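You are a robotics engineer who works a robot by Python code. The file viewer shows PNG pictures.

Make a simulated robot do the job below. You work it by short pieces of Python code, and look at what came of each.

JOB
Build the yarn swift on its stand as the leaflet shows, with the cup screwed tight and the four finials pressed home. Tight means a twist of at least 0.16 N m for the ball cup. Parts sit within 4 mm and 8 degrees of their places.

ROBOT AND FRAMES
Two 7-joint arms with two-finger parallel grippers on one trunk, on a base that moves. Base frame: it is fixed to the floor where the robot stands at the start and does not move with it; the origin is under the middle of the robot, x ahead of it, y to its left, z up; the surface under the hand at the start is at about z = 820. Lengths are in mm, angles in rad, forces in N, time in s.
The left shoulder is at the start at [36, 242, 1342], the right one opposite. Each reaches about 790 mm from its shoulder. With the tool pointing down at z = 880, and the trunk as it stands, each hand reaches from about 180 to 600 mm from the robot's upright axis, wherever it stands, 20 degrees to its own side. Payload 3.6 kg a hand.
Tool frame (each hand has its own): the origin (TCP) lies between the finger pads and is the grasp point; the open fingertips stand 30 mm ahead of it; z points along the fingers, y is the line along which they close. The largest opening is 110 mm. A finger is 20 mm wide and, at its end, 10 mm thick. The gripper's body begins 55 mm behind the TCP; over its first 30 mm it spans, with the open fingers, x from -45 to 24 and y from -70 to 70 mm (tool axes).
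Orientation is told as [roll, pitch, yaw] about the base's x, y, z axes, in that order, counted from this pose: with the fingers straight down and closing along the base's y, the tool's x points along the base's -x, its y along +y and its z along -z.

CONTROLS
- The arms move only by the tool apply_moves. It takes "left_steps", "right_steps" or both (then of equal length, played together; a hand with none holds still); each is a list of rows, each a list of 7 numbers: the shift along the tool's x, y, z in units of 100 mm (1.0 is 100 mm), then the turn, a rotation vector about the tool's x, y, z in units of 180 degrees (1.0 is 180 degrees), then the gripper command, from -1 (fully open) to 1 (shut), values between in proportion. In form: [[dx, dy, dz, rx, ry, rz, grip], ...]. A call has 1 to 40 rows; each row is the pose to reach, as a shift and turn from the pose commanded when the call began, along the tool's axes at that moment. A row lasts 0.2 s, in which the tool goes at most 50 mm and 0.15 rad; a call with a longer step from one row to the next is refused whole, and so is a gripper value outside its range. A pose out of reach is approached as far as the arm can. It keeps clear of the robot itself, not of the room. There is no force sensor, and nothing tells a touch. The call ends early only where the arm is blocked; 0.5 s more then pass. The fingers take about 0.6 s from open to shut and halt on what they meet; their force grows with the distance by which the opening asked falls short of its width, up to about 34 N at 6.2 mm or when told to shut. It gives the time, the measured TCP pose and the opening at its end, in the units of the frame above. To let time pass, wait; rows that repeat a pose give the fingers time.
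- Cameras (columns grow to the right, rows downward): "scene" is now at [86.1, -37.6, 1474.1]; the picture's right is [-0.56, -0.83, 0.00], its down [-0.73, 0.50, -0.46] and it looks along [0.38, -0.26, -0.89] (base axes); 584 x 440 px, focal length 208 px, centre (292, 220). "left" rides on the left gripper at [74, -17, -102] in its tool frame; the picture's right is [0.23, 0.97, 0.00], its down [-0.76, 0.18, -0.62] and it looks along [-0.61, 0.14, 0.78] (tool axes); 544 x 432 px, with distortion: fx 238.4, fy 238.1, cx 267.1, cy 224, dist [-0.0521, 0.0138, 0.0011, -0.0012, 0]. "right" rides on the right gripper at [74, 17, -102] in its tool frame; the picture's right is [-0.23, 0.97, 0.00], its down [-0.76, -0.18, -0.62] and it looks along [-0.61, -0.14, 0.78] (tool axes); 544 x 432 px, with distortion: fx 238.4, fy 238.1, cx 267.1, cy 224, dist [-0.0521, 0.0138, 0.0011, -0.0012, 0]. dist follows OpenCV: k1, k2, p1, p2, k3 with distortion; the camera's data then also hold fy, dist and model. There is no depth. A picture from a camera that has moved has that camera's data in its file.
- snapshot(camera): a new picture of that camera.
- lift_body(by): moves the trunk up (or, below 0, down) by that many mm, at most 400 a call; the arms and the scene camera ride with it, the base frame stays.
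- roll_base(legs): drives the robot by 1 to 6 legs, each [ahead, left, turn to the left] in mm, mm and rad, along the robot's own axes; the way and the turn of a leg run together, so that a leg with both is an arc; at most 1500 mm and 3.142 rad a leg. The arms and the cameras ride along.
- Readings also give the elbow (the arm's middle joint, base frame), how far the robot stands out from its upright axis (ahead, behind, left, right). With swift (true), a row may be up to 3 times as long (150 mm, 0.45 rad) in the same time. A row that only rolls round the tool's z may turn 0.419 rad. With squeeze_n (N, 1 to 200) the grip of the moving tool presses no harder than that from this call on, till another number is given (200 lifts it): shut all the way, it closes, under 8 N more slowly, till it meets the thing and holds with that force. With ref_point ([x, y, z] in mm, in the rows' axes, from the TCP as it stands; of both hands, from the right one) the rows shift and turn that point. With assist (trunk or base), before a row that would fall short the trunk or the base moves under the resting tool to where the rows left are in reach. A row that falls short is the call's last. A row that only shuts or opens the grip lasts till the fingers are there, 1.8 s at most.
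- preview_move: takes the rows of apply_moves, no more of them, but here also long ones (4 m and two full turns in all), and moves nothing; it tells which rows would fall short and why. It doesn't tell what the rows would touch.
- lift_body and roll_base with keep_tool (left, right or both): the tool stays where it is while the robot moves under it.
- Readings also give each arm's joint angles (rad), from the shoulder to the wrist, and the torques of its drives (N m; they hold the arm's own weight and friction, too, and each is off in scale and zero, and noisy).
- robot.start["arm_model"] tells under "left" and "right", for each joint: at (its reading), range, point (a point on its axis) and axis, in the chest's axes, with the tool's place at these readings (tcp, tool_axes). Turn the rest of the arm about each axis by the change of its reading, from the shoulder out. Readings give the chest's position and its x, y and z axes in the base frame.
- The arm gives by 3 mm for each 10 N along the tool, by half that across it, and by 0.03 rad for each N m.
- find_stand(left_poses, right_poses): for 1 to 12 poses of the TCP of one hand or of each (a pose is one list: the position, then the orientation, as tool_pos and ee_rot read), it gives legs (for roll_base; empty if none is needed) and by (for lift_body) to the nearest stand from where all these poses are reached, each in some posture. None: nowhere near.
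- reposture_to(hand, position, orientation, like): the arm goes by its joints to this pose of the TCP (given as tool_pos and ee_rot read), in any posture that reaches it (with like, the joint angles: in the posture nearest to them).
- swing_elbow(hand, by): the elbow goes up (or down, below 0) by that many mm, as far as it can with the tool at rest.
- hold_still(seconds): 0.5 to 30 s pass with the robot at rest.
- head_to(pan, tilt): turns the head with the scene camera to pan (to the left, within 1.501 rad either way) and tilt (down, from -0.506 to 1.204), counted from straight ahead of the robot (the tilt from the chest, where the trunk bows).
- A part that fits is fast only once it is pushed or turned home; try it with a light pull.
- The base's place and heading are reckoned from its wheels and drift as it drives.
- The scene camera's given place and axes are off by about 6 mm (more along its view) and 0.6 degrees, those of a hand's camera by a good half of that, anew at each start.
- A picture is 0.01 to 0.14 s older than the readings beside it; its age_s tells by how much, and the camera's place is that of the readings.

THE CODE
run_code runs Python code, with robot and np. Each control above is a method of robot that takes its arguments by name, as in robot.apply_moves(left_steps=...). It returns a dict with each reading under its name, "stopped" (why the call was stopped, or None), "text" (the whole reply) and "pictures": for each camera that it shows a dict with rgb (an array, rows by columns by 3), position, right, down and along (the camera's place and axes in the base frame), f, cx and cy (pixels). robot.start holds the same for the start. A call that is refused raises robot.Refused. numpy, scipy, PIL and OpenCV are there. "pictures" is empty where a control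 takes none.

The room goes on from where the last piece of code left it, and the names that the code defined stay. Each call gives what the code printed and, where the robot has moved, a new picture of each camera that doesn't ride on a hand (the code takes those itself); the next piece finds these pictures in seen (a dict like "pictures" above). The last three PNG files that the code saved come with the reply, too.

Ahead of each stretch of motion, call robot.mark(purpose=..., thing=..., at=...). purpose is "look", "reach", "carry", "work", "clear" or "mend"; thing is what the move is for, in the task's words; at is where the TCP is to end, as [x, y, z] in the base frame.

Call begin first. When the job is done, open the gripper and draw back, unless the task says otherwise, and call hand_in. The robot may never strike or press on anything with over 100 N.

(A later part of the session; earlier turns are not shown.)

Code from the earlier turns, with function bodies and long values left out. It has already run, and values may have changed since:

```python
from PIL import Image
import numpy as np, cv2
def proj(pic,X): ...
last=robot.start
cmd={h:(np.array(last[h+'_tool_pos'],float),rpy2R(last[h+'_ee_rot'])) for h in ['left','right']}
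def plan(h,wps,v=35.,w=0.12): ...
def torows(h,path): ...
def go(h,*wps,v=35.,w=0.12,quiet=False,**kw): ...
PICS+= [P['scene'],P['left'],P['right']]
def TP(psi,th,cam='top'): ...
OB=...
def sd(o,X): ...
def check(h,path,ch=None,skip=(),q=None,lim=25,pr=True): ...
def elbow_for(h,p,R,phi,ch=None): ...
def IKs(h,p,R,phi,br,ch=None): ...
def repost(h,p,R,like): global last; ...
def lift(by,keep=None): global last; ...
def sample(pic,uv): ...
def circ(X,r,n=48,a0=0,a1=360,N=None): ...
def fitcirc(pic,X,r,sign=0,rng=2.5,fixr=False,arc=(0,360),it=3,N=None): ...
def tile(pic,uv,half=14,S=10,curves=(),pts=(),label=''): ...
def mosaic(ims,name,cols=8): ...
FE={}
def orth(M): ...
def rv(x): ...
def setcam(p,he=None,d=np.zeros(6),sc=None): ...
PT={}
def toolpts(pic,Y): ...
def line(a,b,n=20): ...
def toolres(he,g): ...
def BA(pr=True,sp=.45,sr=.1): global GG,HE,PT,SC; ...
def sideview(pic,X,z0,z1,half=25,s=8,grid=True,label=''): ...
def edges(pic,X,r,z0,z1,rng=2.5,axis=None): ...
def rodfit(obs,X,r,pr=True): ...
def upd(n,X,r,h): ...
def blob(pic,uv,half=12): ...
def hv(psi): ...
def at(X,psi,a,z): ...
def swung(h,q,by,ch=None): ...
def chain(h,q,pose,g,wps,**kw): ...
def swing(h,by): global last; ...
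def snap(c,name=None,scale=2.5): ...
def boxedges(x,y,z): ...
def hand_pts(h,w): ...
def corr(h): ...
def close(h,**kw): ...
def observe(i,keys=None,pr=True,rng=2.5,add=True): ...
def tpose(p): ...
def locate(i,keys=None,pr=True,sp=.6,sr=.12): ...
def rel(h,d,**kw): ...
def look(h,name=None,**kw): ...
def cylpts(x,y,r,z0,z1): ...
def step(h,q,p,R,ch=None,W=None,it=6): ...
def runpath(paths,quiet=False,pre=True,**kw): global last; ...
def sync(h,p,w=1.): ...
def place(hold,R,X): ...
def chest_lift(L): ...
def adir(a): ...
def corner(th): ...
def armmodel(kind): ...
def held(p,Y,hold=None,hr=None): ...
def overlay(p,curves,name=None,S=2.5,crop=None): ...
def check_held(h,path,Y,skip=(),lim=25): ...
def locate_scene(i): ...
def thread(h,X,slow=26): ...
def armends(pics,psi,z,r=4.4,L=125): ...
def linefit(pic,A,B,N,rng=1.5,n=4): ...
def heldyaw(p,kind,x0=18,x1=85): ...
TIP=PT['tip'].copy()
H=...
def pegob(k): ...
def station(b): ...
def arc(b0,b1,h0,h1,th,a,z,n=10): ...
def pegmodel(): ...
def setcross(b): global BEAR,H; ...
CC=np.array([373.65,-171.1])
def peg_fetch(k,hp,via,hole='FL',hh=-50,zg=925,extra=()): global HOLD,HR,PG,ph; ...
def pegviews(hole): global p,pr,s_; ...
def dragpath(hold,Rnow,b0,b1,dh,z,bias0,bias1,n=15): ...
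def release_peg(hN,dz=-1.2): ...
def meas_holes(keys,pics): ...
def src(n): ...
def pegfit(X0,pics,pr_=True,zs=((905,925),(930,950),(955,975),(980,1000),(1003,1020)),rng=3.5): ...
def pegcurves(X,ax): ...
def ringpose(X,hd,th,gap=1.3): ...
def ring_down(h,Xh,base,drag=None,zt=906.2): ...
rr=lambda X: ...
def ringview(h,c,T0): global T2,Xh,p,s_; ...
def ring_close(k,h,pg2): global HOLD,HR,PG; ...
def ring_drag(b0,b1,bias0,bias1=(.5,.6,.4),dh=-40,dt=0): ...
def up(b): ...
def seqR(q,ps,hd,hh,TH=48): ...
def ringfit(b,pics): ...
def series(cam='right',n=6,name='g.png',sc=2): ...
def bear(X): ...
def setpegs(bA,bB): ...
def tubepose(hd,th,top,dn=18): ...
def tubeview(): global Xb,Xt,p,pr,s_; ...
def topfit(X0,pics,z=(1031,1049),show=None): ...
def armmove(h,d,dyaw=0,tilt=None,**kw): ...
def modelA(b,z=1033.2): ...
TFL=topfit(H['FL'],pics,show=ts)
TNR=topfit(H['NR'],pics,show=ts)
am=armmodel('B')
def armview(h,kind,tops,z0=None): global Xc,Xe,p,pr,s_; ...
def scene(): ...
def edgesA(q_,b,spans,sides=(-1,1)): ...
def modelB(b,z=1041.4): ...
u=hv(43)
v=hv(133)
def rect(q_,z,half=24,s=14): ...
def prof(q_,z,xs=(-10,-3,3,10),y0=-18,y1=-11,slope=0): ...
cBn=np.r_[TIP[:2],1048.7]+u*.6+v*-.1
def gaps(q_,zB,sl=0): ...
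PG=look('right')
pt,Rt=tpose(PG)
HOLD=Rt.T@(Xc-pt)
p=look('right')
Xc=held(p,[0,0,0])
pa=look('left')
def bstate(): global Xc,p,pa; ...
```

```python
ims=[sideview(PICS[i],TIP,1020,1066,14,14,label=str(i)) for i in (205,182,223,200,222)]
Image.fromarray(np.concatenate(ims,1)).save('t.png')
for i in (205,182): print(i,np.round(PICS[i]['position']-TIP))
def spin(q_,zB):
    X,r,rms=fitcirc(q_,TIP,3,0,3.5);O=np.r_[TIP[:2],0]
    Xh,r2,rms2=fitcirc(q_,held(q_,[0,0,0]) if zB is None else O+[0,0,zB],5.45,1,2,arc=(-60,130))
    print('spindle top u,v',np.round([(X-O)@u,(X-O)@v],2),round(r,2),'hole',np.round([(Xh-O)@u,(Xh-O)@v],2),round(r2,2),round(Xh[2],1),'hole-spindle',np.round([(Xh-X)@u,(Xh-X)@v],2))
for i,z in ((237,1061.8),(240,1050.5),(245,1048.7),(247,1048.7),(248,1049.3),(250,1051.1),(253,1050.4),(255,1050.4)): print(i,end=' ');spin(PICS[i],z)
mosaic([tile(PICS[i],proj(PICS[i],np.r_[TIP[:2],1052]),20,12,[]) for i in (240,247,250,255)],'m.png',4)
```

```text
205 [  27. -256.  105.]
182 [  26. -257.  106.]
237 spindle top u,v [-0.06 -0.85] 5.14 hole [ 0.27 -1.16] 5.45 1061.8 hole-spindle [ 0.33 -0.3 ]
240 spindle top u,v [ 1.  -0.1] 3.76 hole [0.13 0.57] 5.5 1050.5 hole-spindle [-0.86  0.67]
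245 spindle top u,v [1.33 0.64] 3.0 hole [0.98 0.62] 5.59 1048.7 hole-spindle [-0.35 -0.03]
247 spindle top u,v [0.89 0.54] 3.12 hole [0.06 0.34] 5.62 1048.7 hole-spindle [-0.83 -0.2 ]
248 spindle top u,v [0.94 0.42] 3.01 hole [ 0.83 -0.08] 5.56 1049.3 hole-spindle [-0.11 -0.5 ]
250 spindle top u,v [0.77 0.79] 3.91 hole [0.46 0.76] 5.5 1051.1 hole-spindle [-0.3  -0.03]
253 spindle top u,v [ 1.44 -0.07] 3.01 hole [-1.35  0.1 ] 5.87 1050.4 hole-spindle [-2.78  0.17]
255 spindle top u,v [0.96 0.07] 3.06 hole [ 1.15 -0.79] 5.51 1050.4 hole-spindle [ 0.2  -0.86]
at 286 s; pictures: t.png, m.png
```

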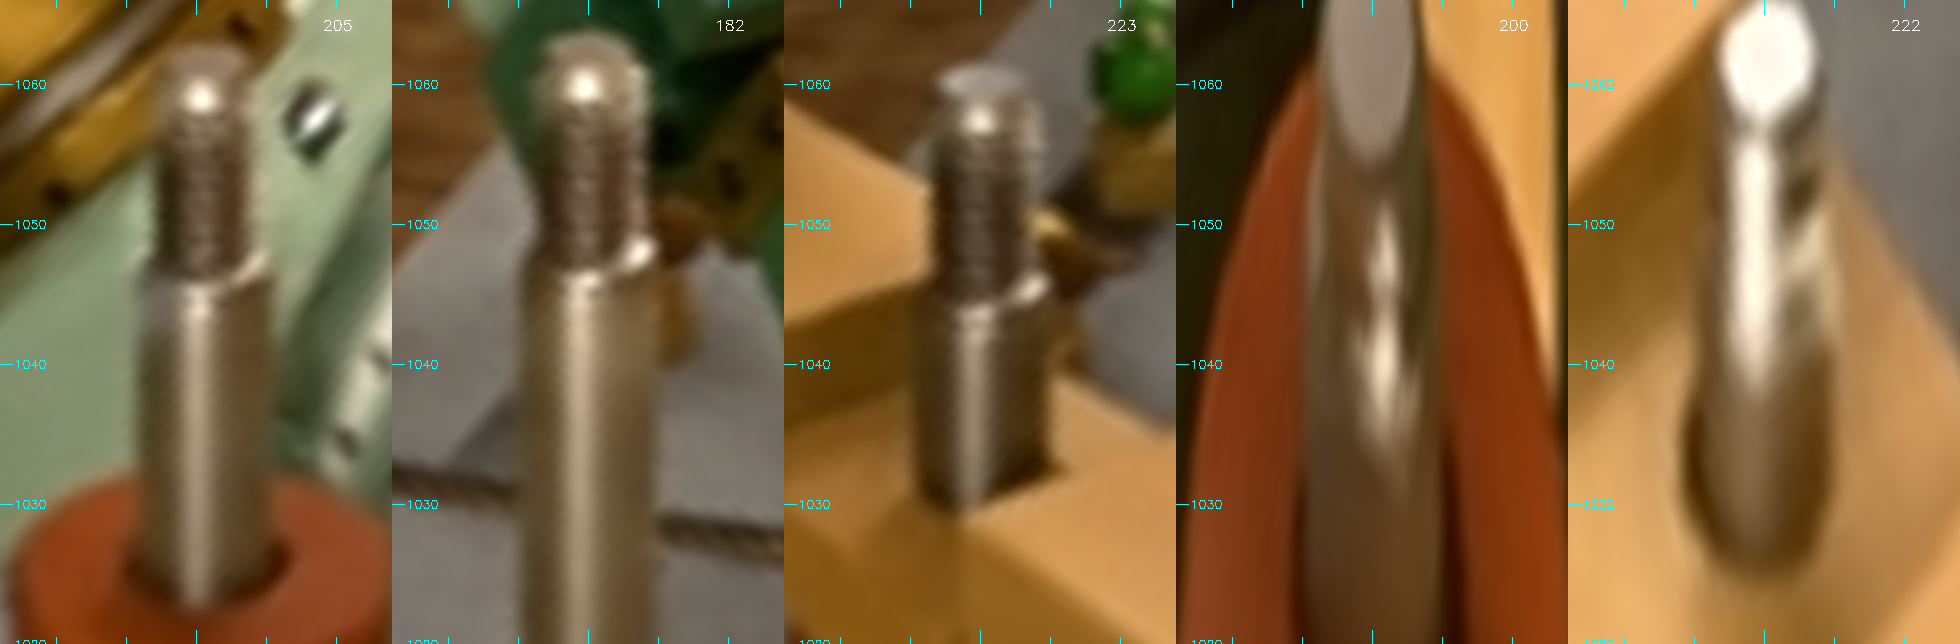

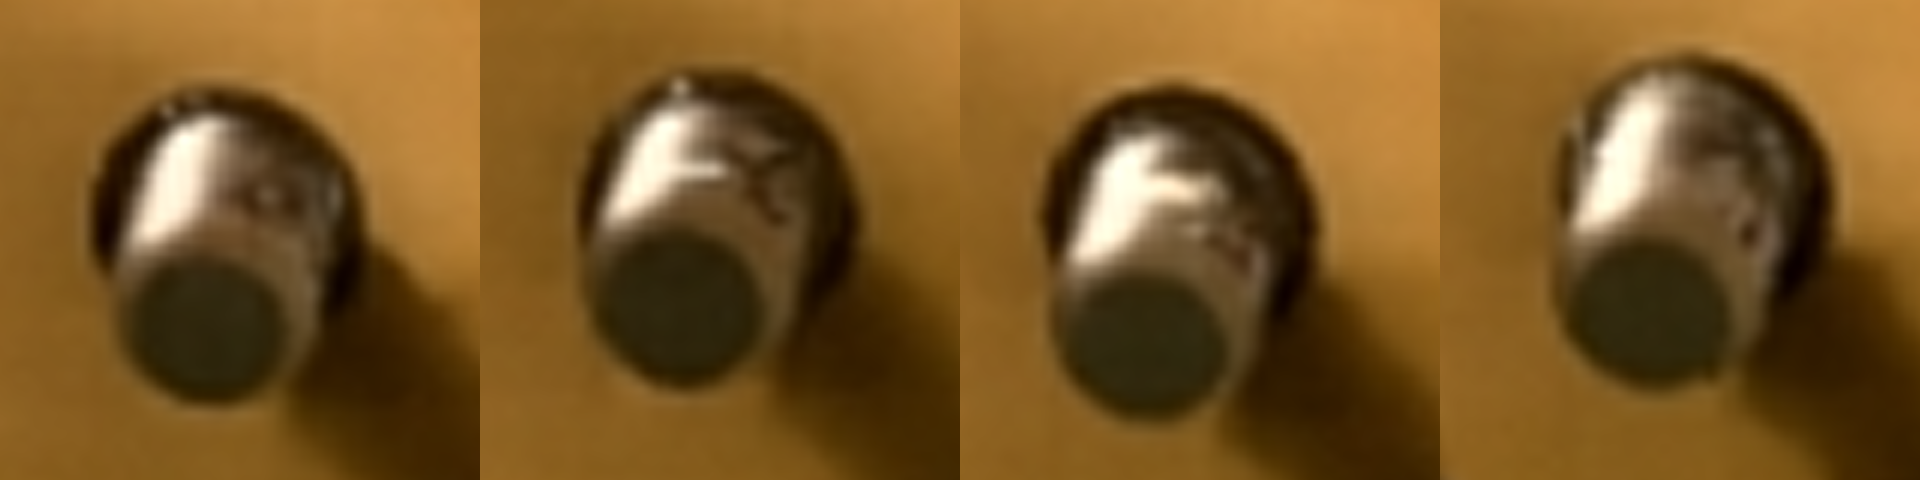

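```python
def edgeset(q_,b,z,spans,sides=(-1,1),c0=None,slope=0):
    O=np.r_[TIP[:2],z];res=[]
    for s in sides:
        xs=[];os=[]
        for x0,x1 in spans:
            f=lambda x:O+hv(b)*x+hv(b+90)*s*13.8+[0,0,slope*x]
            o=linefit(q_,f(x0),f(x1),hv(b+90),2.6,6);xs+=list(x0+(x1-x0)*(np.arange(6)+.5)/6);os+=list(o)
        xs=np.array(xs);os=np.array(os);w=np.ones(len(xs))
        for _ in range(6):
            k=np.polyfit(xs,os,1,w=w);w=1/np.sqrt(1+((os-np.polyval(k,xs))/.08)**2)
        print('  side',s,np.round(os,2),'bearing',round(b+np.degrees(k[0]),2),'off',round(k[1],2));res.append(k)
    return res
for i in (255,256):
    print(i,'A');edgeset(PICS[i],-47.1,1041.8,[(22,105),(-105,-25)] if i==255 else [(35,70),(-85,-25)])
    print(i,'B');edgeset(PICS[i],43,1050.3,[(16,62)] if i==255 else [(20,125)],slope=.008)
print(fitcirc(PICS[256],np.r_[TFL[:2],1051.5],4.6,1,3))
q_=PICS[194];X0=np.r_[CC[:2],885.6]
mosaic([tile(PICS[i],proj(PICS[i],X0),22,14,[]) for i in (160,112,101)],'m.png',3)
```

```text
255 A
  side -1 [1.51 1.49 1.45 1.38 1.36 1.33 1.75 1.73 1.71 1.75 1.7  1.49] bearing -47.23 off 1.56
  side 1 [1.38 1.32 1.24 1.16 1.02 1.08 1.41 1.34 1.24 1.17 1.49 0.97] bearing -47.17 off 1.24
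255 B
  side -1 [-1.32 -1.58 -1.38 -1.34 -1.35 -2.29] bearing 42.96 off -1.33
  side 1 [-0.79 -0.75 -0.72 -0.71 -0.64 -0.66] bearing 43.21 off -0.86
256 A
  side -1 [0.66 0.64 0.68 0.66 0.68 0.76 1.14 0.99 1.07 1.17 1.14 1.14] bearing -47.31 off 0.87
  side 1 [0.73 0.58 0.57 0.59 0.63 0.52 0.75 0.66 0.74 0.96 0.64 0.6 ] bearing -47.16 off 0.64
256 B
  side -1 [0.7  0.77 0.95 1.07 1.16 1.25] bearing 43.38 off 0.51
  side 1 [1.16 1.23 0.96 1.06 1.19 1.4 ] bearing 43.03 off 1.15
(array([ 464.46924984,  -85.35177809, 1051.5       ]), 5.02777234815167, 0.1025816885872549)
at 286 s; pictures: m.png
```

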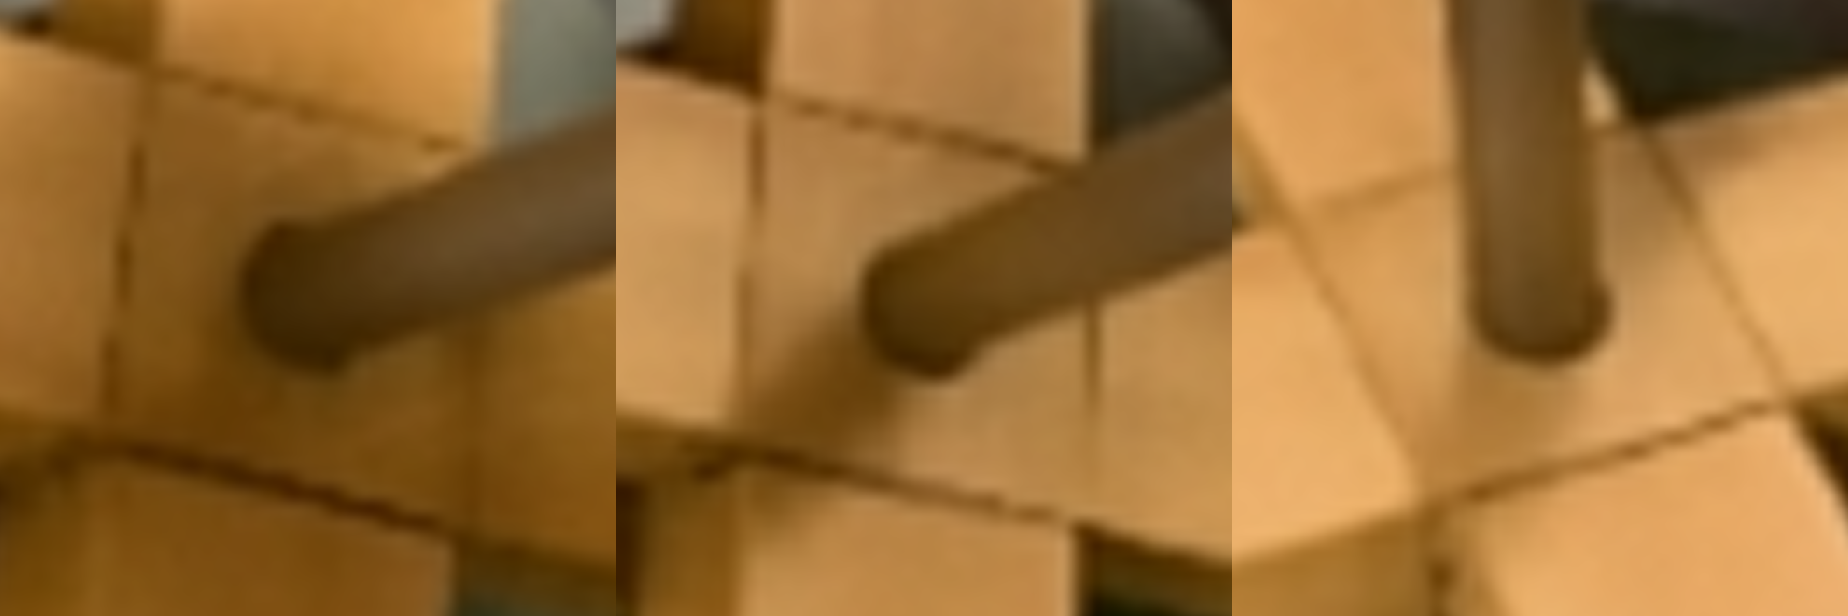

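```python
cur=np.array([0,-1.8])   # commanded offset (u,v) from the spindle
def wig(a0,a1,dyaw=0,r=1.8,n=3):
    global cur
    wps=[]
    for i in range(1,n+1):
        a=np.radians(a0+(a1-a0)*i/n);t=r*np.array([np.cos(a),np.sin(a)])-cur
        wps.append(armmove('right',u*t[0]+v*t[1],dyaw*i/n))
    go('right',*wps);cur=cur+t
def zB():
    q_=look('left');X=fitcirc(q_,np.r_[TFL[:2],1050],4.8,1,3)[0];return X
def dropped():
    r=last;e=r['right_tool_pos'][2]-cmd['right'][0][2];print('z err',round(e,1));return e<2.3
wig(-90,-180,-.35)
if not dropped():
    wig(-180,-270)
    if not dropped():
        wig(90,0)
        if not dropped(): wig(0,-90);dropped()
print(cur);bstate()
```

```text
right pos [ 350.4 -194.2 1064.1] rpy [  -0.4    0.4 -137.1] w 27.2 err [0.7 0.9 2.7] [0.54 0.01 0.3 ] q [ 1.15  0.87 -1.23  2.23 -2.56  2.12 -0.19] elb [242.2, -460.7, 1218.3]
t 287.1 stopped None chest [22.3, 0.7, 1312.6]
z err 2.7
right pos [ 350.1 -193.5 1063.4] rpy [  -0.3   -0.1 -137.3] w 27.2 err [ 0.3 -0.9  2. ] [0.15 0.27 0.07] q [ 1.15  0.86 -1.24  2.23 -2.57  2.13 -0.18] elb [242.8, -460.6, 1219.1]
t 288.1 stopped None chest [21.2, -0.3, 1313.5]
z err 2.0
[-0.   1.8]
pic 257
located 257 1 d [ 0.41  0.35 -0.24] [ 0.09 -0.06  0.07] vs cmd [ 0.71 -0.55  1.77] rms 0.06
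centre [ 373.82 -171.07 1048.35] z err 2.0
A wall -14.94 B right -14.08 B left [13.62 13.8  13.62] B lines [ 15.  -13.5] A edges [ 14.38 -13.02  13.92 -13.18]
B hole u,v [0.56 0.  ]  lateral gap at wall 0.94  along B-A 0.23
pic 258
located 258 5 d [-0.09  0.36 -0.25] [0.06 0.09 0.11] vs cmd [1.41 0.16 0.95] rms 0.06
at 288 s; pictures: scene, g.png
```

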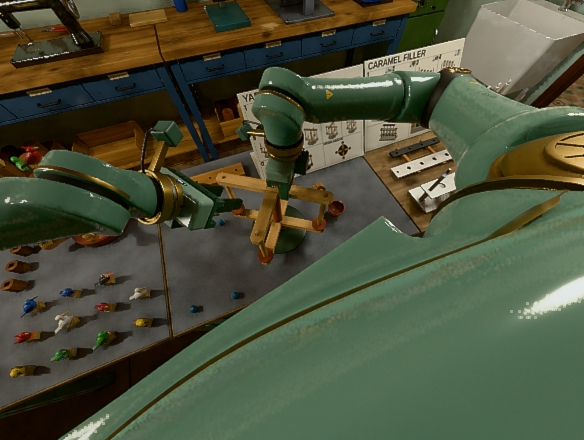

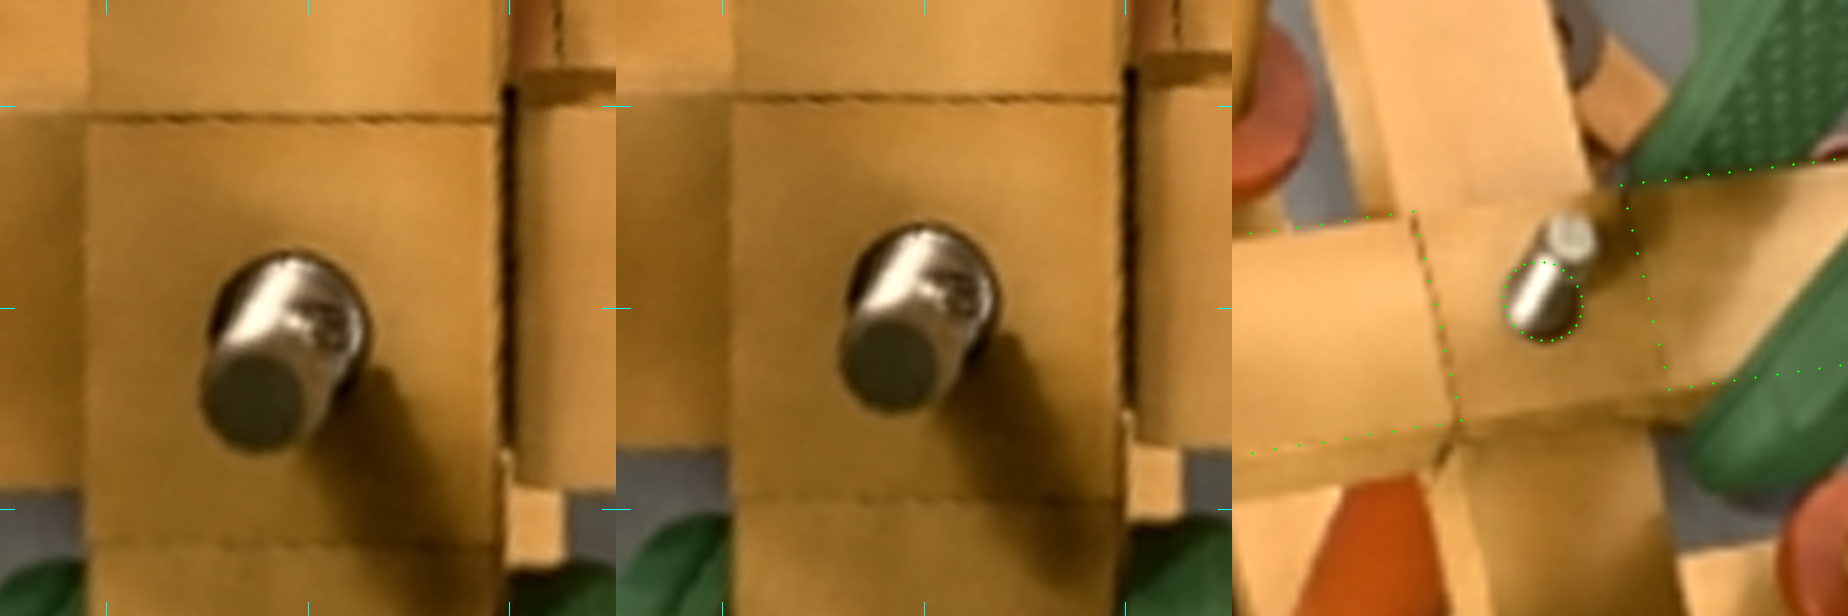

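```python
go('right',armmove('right',v*-.9+[0,0,-2],n=1),armmove('right',v*-.9+[0,0,-6.6],v=2.4));bstate();print(held(p,[125,0,0]),held(p,[-125,0,0]))
```

```text
right pos [ 349.9 -191.9 1057.9] rpy [  -0.3    0.  -137.2] w 27.2 err [-0.5  1.4  3.1] [0.23 0.26 0.18] q [ 1.14  0.86 -1.25  2.22 -2.58  2.11 -0.18] elb [242.9, -460.2, 1214.1]
t 288.9 stopped None chest [20.7, -0.2, 1313.6]
pic 259
located 259 1 d [ 0.29 -0.5   0.34] [-0.12 -0.06  0.02] vs cmd [-0.22  0.86  3.44] rms 0.07
centre [ 373.48 -170.33 1043.38] z err 3.1
A wall -13.89 B right -12.95 B left [14.41 14.5  14.41] B lines [ 15.22 -13.27] A edges [ 14.3  -13.4   14.08 -13.48]
B hole u,v [0.83 0.8 ]  lateral gap at wall 0.69  along B-A 0.6
pic 260
located 260 5 d [-0.37  0.36  0.12] [0.01 0.13 0.08] vs cmd [0.73 0.26 1.52] rms 0.1
[ 465.12189688  -85.32149219 1043.21002266] [ 281.83238576 -255.33572324 1043.55112811]
at 289 s; pictures: scene, g.png
```

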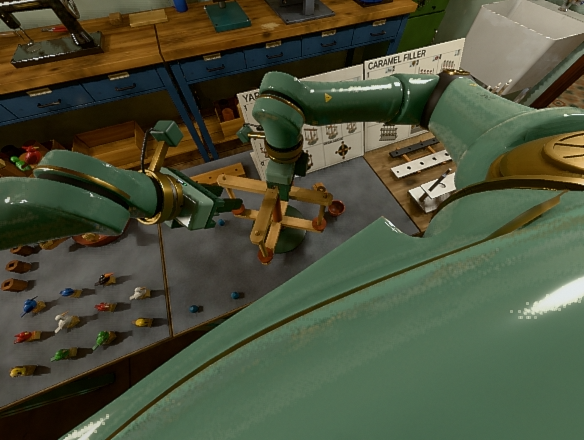

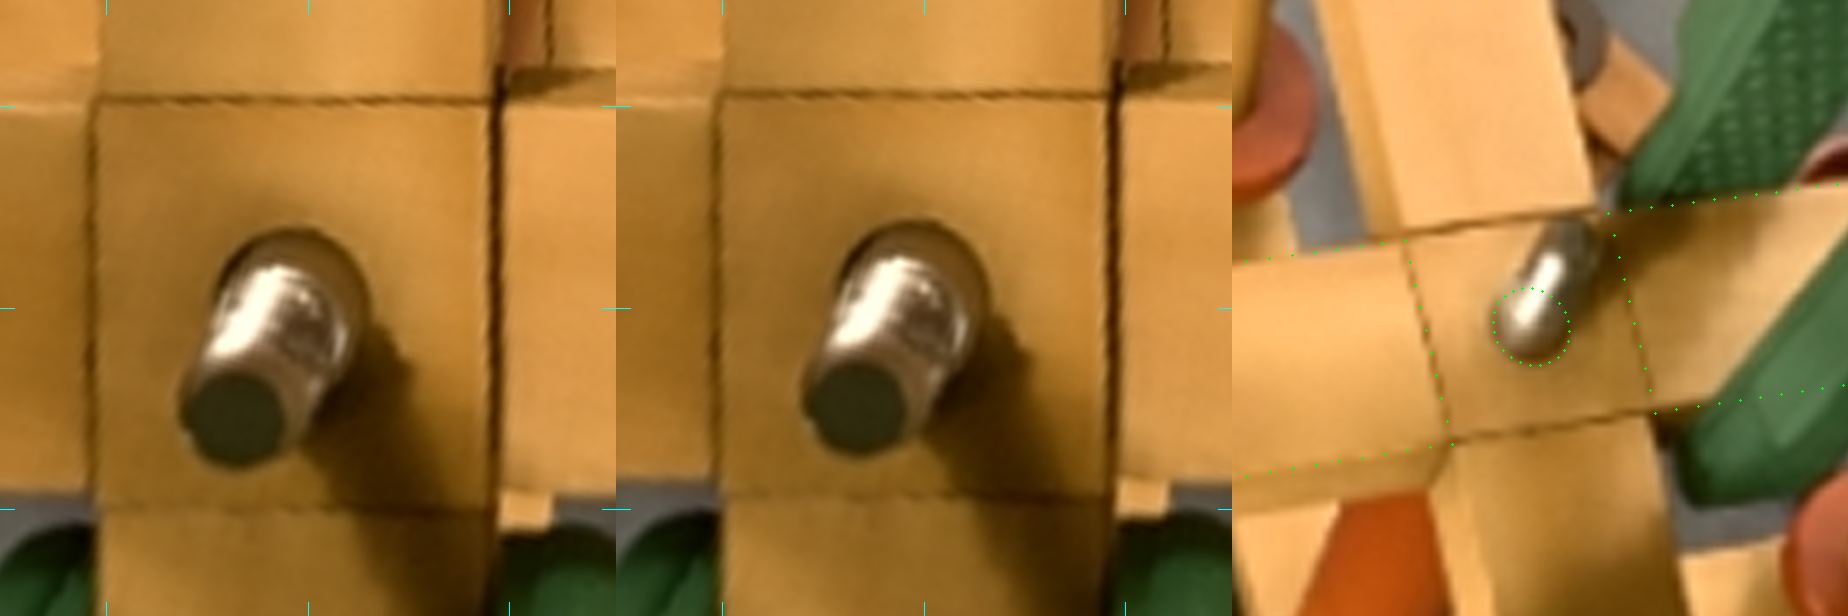

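```python
p0=cmd['right'][0];pb=p0+[4,-36,56]
w1=[dict(p=p0+[0,0,1]),dict(w=44,n=2),dict(p=p0+[0,0,28],v=14),dict(p=pb,v=24)]
check('right',plan('right',w1)[4:],lim=30)
robot.mark(purpose='clear',thing='upper arm B',at=list(map(float,pb)))
go('right',*w1)
ser=series('left',4)
pa=look('left');pr=look('right');s_=scene()
c=[modelA(-47.2,1034.3),modelB(42.8,1042.3)]
mosaic([tile(pa,proj(pa,TIP),130,3.5,c),tile(pr,(272,216),227.5,2,c)],'m.png',2)
W0=PT['washer'];print(W0,FE['washer'],OB['rest'],OB['cup'],PT['cup'],FE['cup'])
ids=[i for i,q_ in enumerate(PICS) if 'hand' in q_ and 20<proj(q_,W0)[0]<524 and 20<proj(q_,W0)[1]<240 and (W0-q_['position'])@q_['along']>50]
ids=sorted(ids,key=lambda i:np.linalg.norm(PICS[i]['position']-W0))[:10];print([(i,round(np.linalg.norm(PICS[i]['position']-W0))) for i in ids])
mosaic([tile(PICS[i],proj(PICS[i],W0),50*238/np.linalg.norm(PICS[i]['position']-W0),190.01/(50*238/np.linalg.norm(PICS[i]['position']-W0)),[],label=str(i))[:380,:380] for i in ids],'t.png',5)
```

```text
rows 3 ikerr 0.0 margin [1.64 1.27 1.3  0.27 0.35 0.73 2.75] min|j6| 2.12 qend [ 1.32  0.99 -1.26  2.24 -2.4   2.12 -0.26] elbow [ 228. -487. 1263.]
  clear: [(('fing', 'UB'), 12, 0), (('fing', 'UA'), 12, 0), (('fing', 'spindle'), 26, 0)]
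right pos [ 354.8 -229.  1112.6] rpy [  -0.3    0.  -137.2] w 44.1 err [0.4 0.3 1.8] [0.23 0.26 0.18] q [ 1.26  0.98 -1.18  2.24 -2.44  2.18 -0.3 ] elb [226.9, -485.1, 1251.0]
t 290.9 stopped None chest [20.7, -0.1, 1313.6]
['', '', '', ''] moving px 0
pic 261
located 261 5 d [-0.47  0.53  0.59] [-0.06  0.1   0.12] vs cmd [0.73 0.63 1.89] rms 0.17
pic 262
located 262 1 d [ 0.48  0.21 -0.11] [ 0.05 -0.09  0.06] vs cmd [0.87 0.47 1.69] rms 0.06
pic 263
scene 263 5 [-0.3 -0.   0.2]
[ 413.35058231 -378.75242983  830.93556404] (832, 16, 0) ('cap', [390, -378], [435, -387], 20, 818.0, 836) ('cyl', 312.5, -357, 28, 819.8, 861) [ 314.53801598 -357.44929429  861.20404745] (865, 27, 0)
[(44, 244), (45, 244), (42, 272), (50, 273), (56, 296), (21, 308), (29, 312), (23, 330), (116, 359), (2, 360)]
at 291 s; pictures: scene, g.png, m.png, t.png
```

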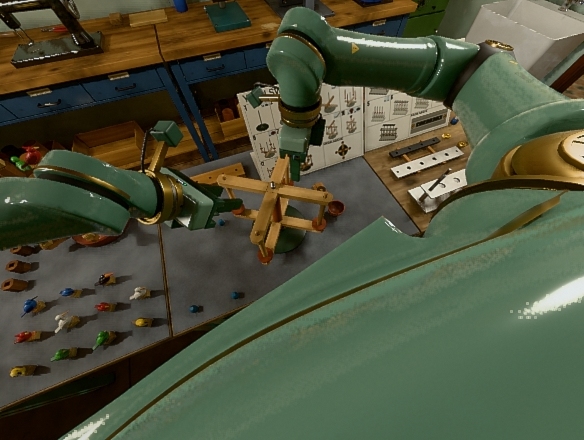

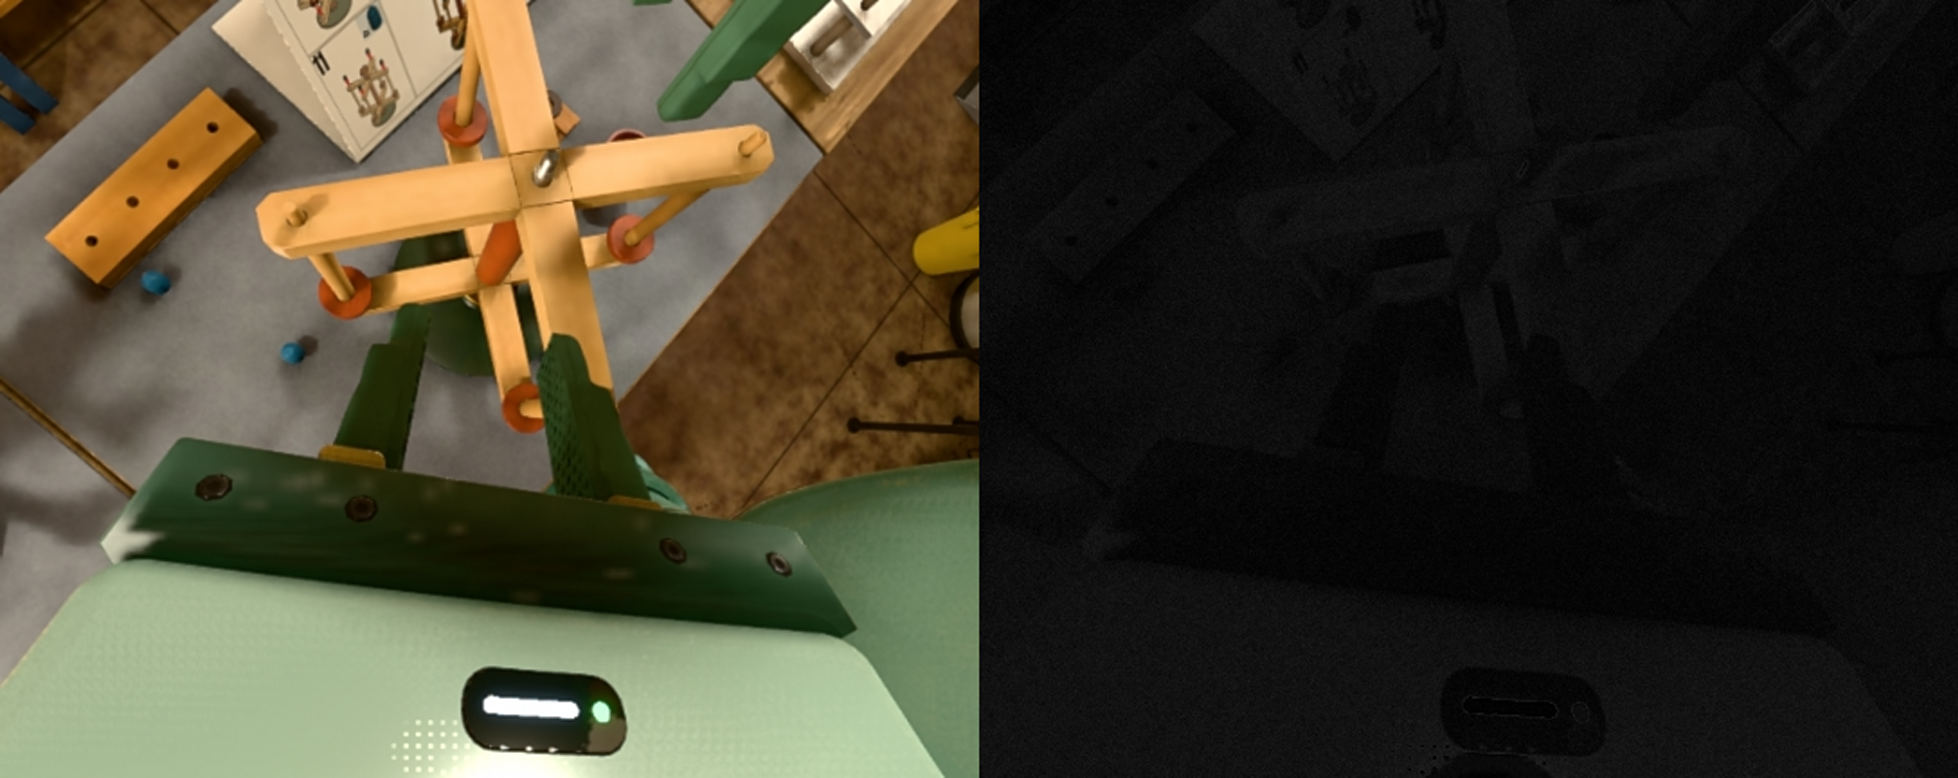

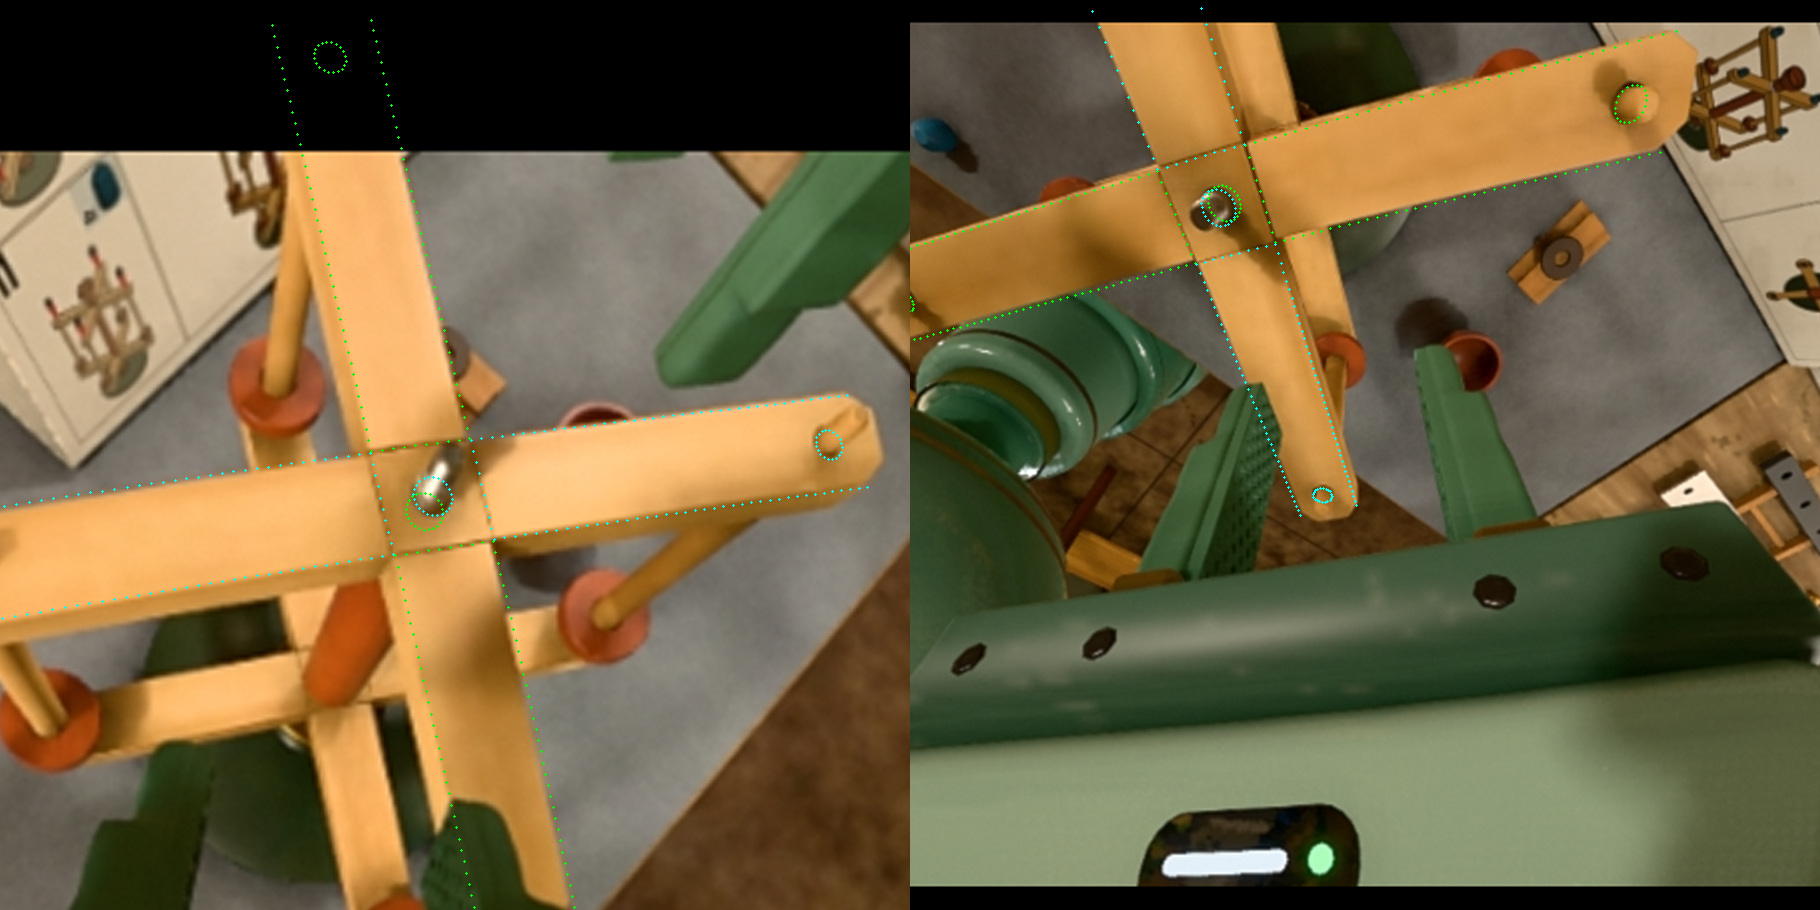

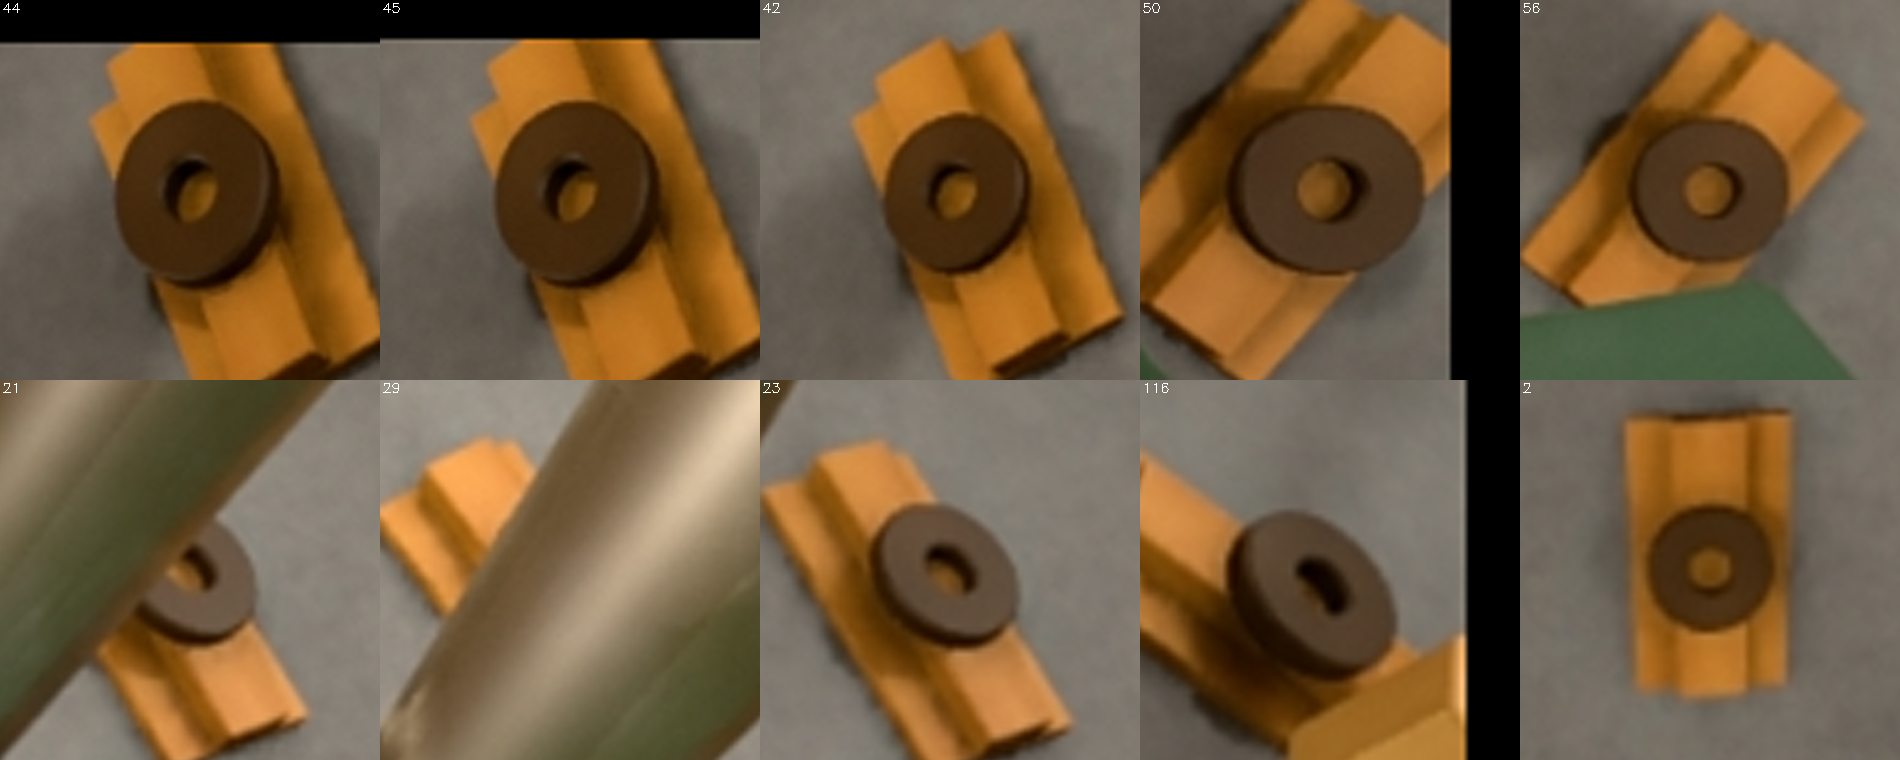

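```python
ob=[];rs=[]
for i in (44,42,50,56,23,116,2,262):
    q_=PICS[i];X,r2,rms=fitcirc(q_,W0,15.5,0,2.5);X2,r3,rms3=fitcirc(q_,W0,5.5,0,2);print(i,np.round(X,2),round(r2,2),round(rms,2),np.round(X2,2),round(r3,2))
def wmodel(z0,zt=831.0):
    c=np.r_[W0[:2],0];e=hv(-11.5);f=hv(78.5)
    return [circ(c+[0,0,zt],15.5,40)[0],circ(c+[0,0,z0],15.5,40)[0],np.concatenate([line(c+f*s*9-e*35+[0,0,z0],c+f*s*9+e*35+[0,0,z0]) for s in (-1,1)]),np.concatenate([line(c+f*s*20-e*35+[0,0,821.3],c+f*s*20+e*35+[0,0,821.3]) for s in (-1,1)])]
mosaic([tile(PICS[i],proj(PICS[i],W0),40,8,wmodel(826.5),label=str(i)) for i in (116,44,50)],'t.png',3)
hd=-11.5;Rg=TP(hd,0);pg=np.r_[W0[:2],826+30]
w2=[dict(p=[395,-365,1100],R=TP(5,0)),dict(p=pg+[0,-4,70],R=Rg,w=44),dict(p=pg+[0,0,14],v=25)]
OB['UA']=('cap',H['NL'][:2],H['FR'][:2],17,1025.6,1042.5);OB['UB']=('cap',H['FL'][:2],H['NR'][:2],17,1025.6,1042.5)
path=plan('right',w2+[dict(p=pg)]);q=check('right',path,lim=45);print(robot.preview_move(right_steps=torows('right',path))['text'][:300])
```

```text
44 [ 413.35 -378.8   830.94] 15.93 0.13 [ 413.38 -378.67  830.94] 5.33
42 [ 411.88 -379.12  830.94] 16.63 0.23 [ 413.01 -378.93  830.94] 5.38
50 [ 413.35 -378.61  830.94] 16.09 0.16 [ 413.53 -378.91  830.94] 5.64
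56 [ 413.3  -378.66  830.94] 16.38 0.23 [ 413.14 -378.48  830.94] 4.9
23 [ 413.5  -378.74  830.94] 15.91 0.23 [ 413.3  -378.72  830.94] 5.89
116 [ 414.4  -374.26  830.94] 15.28 0.19 [ 414.29 -374.8   830.94] 5.43
2 [ 413.16 -378.82  830.94] 16.09 0.08 [ 412.92 -378.69  830.94] 4.86
262 [ 413.25 -378.8   830.94] 15.85 0.15 [ 413.45 -377.61  830.94] 4.76
  rows 16 ikerr 0.0 margin [1.72 1.32 1.35 0.3  0.43 0.71 2.67] min|j6| 1.38 qend [ 0.77  0.98 -1.22  1.5  -2.4   1.38  0.34] elbow [ 176. -486. 1171.]
  clear: [(('fing', 'rest'), -2, 15), (('fing', 'table'), 6, 15), (('body', 'RFR'), 36, 15), (('fing', 'UB'), 36, 0), (('body', 'UA'), 38, 9)]
every row is in reach
at 291 s; pictures: scene, t.png
```

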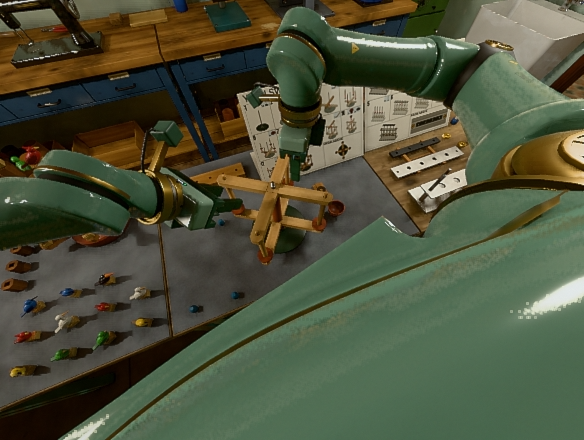

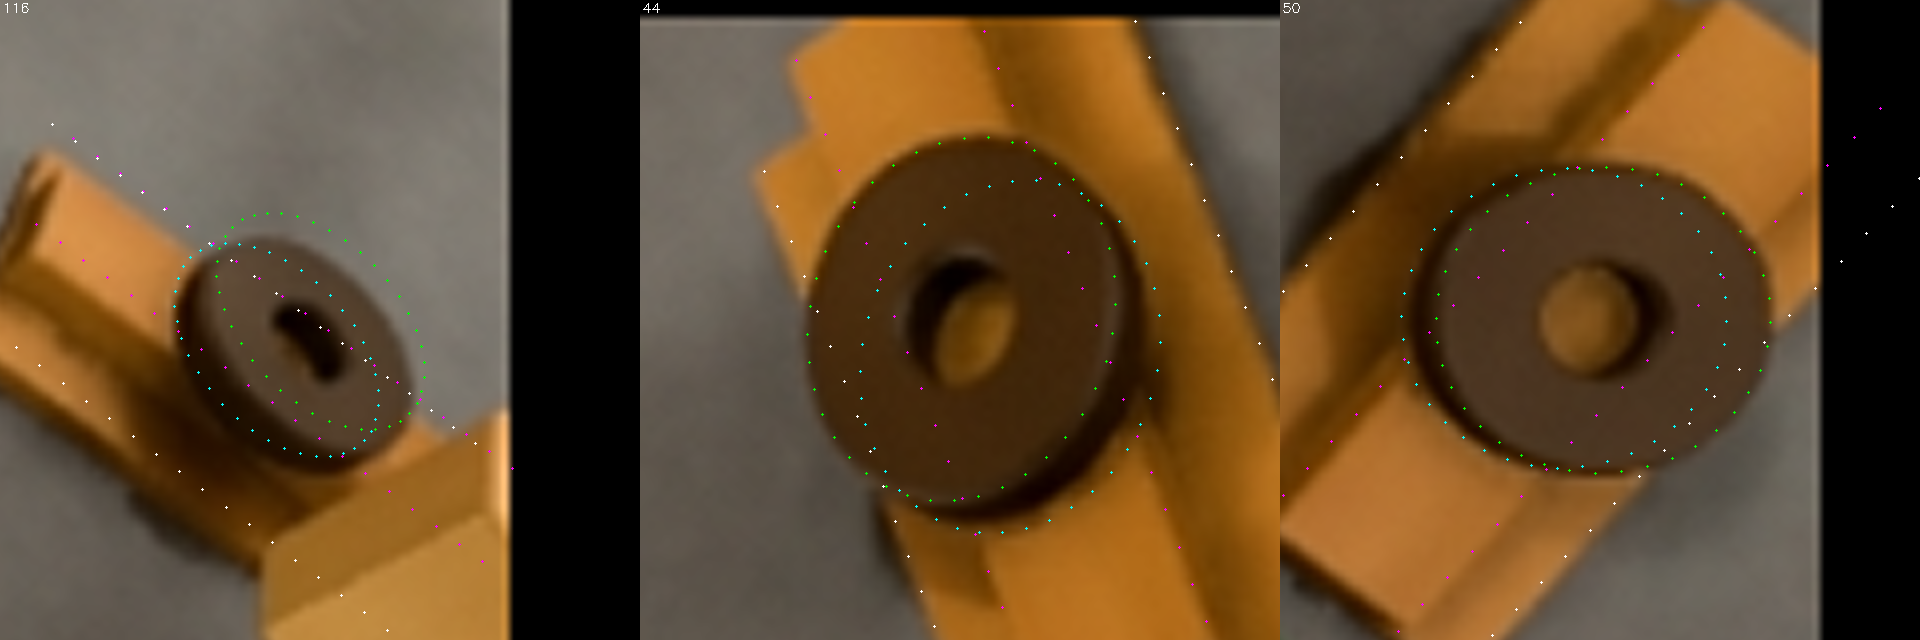

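```python
pg=np.r_[W0[:2],856.2]
w2=[dict(p=[395,-365,1100],R=TP(5,0)),dict(p=pg+[0,-4,70],R=Rg,w=46),dict(p=pg+[0,0,14],v=25)]
robot.mark(purpose='reach',thing='washer',at=list(map(float,pg)))
go('right',*w2)
p=look('right');pt,Rt=tpose(p)
Xw,r_,rms=fitcirc(p,W0,16,0);Xi=fitcirc(p,W0,5.5,0,2);print(Xw,r_,rms,Xi)
print('washer in hand frame',np.round([(Xw-pt)@hv(hd),(Xw-pt)@hv(hd+90)],2),'z',pt[2]-pg[2])
mosaic([tile(p,(272,216),216,2,[]),tile(p,proj(p,W0),72,6,wmodel(827.3))],'m.png',2)
```

```text
right pos [ 413.  -377.6  870.8] rpy [  0.1  -0.2 168.7] w 45.0 err [-0.4  1.2  0.6] [-0.07  0.25  0.18] q [ 0.67  0.98 -1.04  1.55 -2.5   1.51  0.27] elb [165.1, -486.4, 1162.8]
t 294.2 stopped None chest [20.8, -0.2, 1313.7]
pic 264
located 264 1 d [-0.04 -0.45 -0.09] [-0.01  0.   -0.  ] vs cmd [-0.39  0.7   0.51] rms 0.02
[ 413.33743288 -378.73855482  830.93556404] 16.189527418407934 0.2370578147750925 (array([ 412.45248583, -378.17138594,  830.93556404]), 5.84104335111584, 0.25809621870802346)
washer in hand frame [ 0.5 -0.6] z 14.510180349199686
at 294 s; pictures: scene, m.png
```

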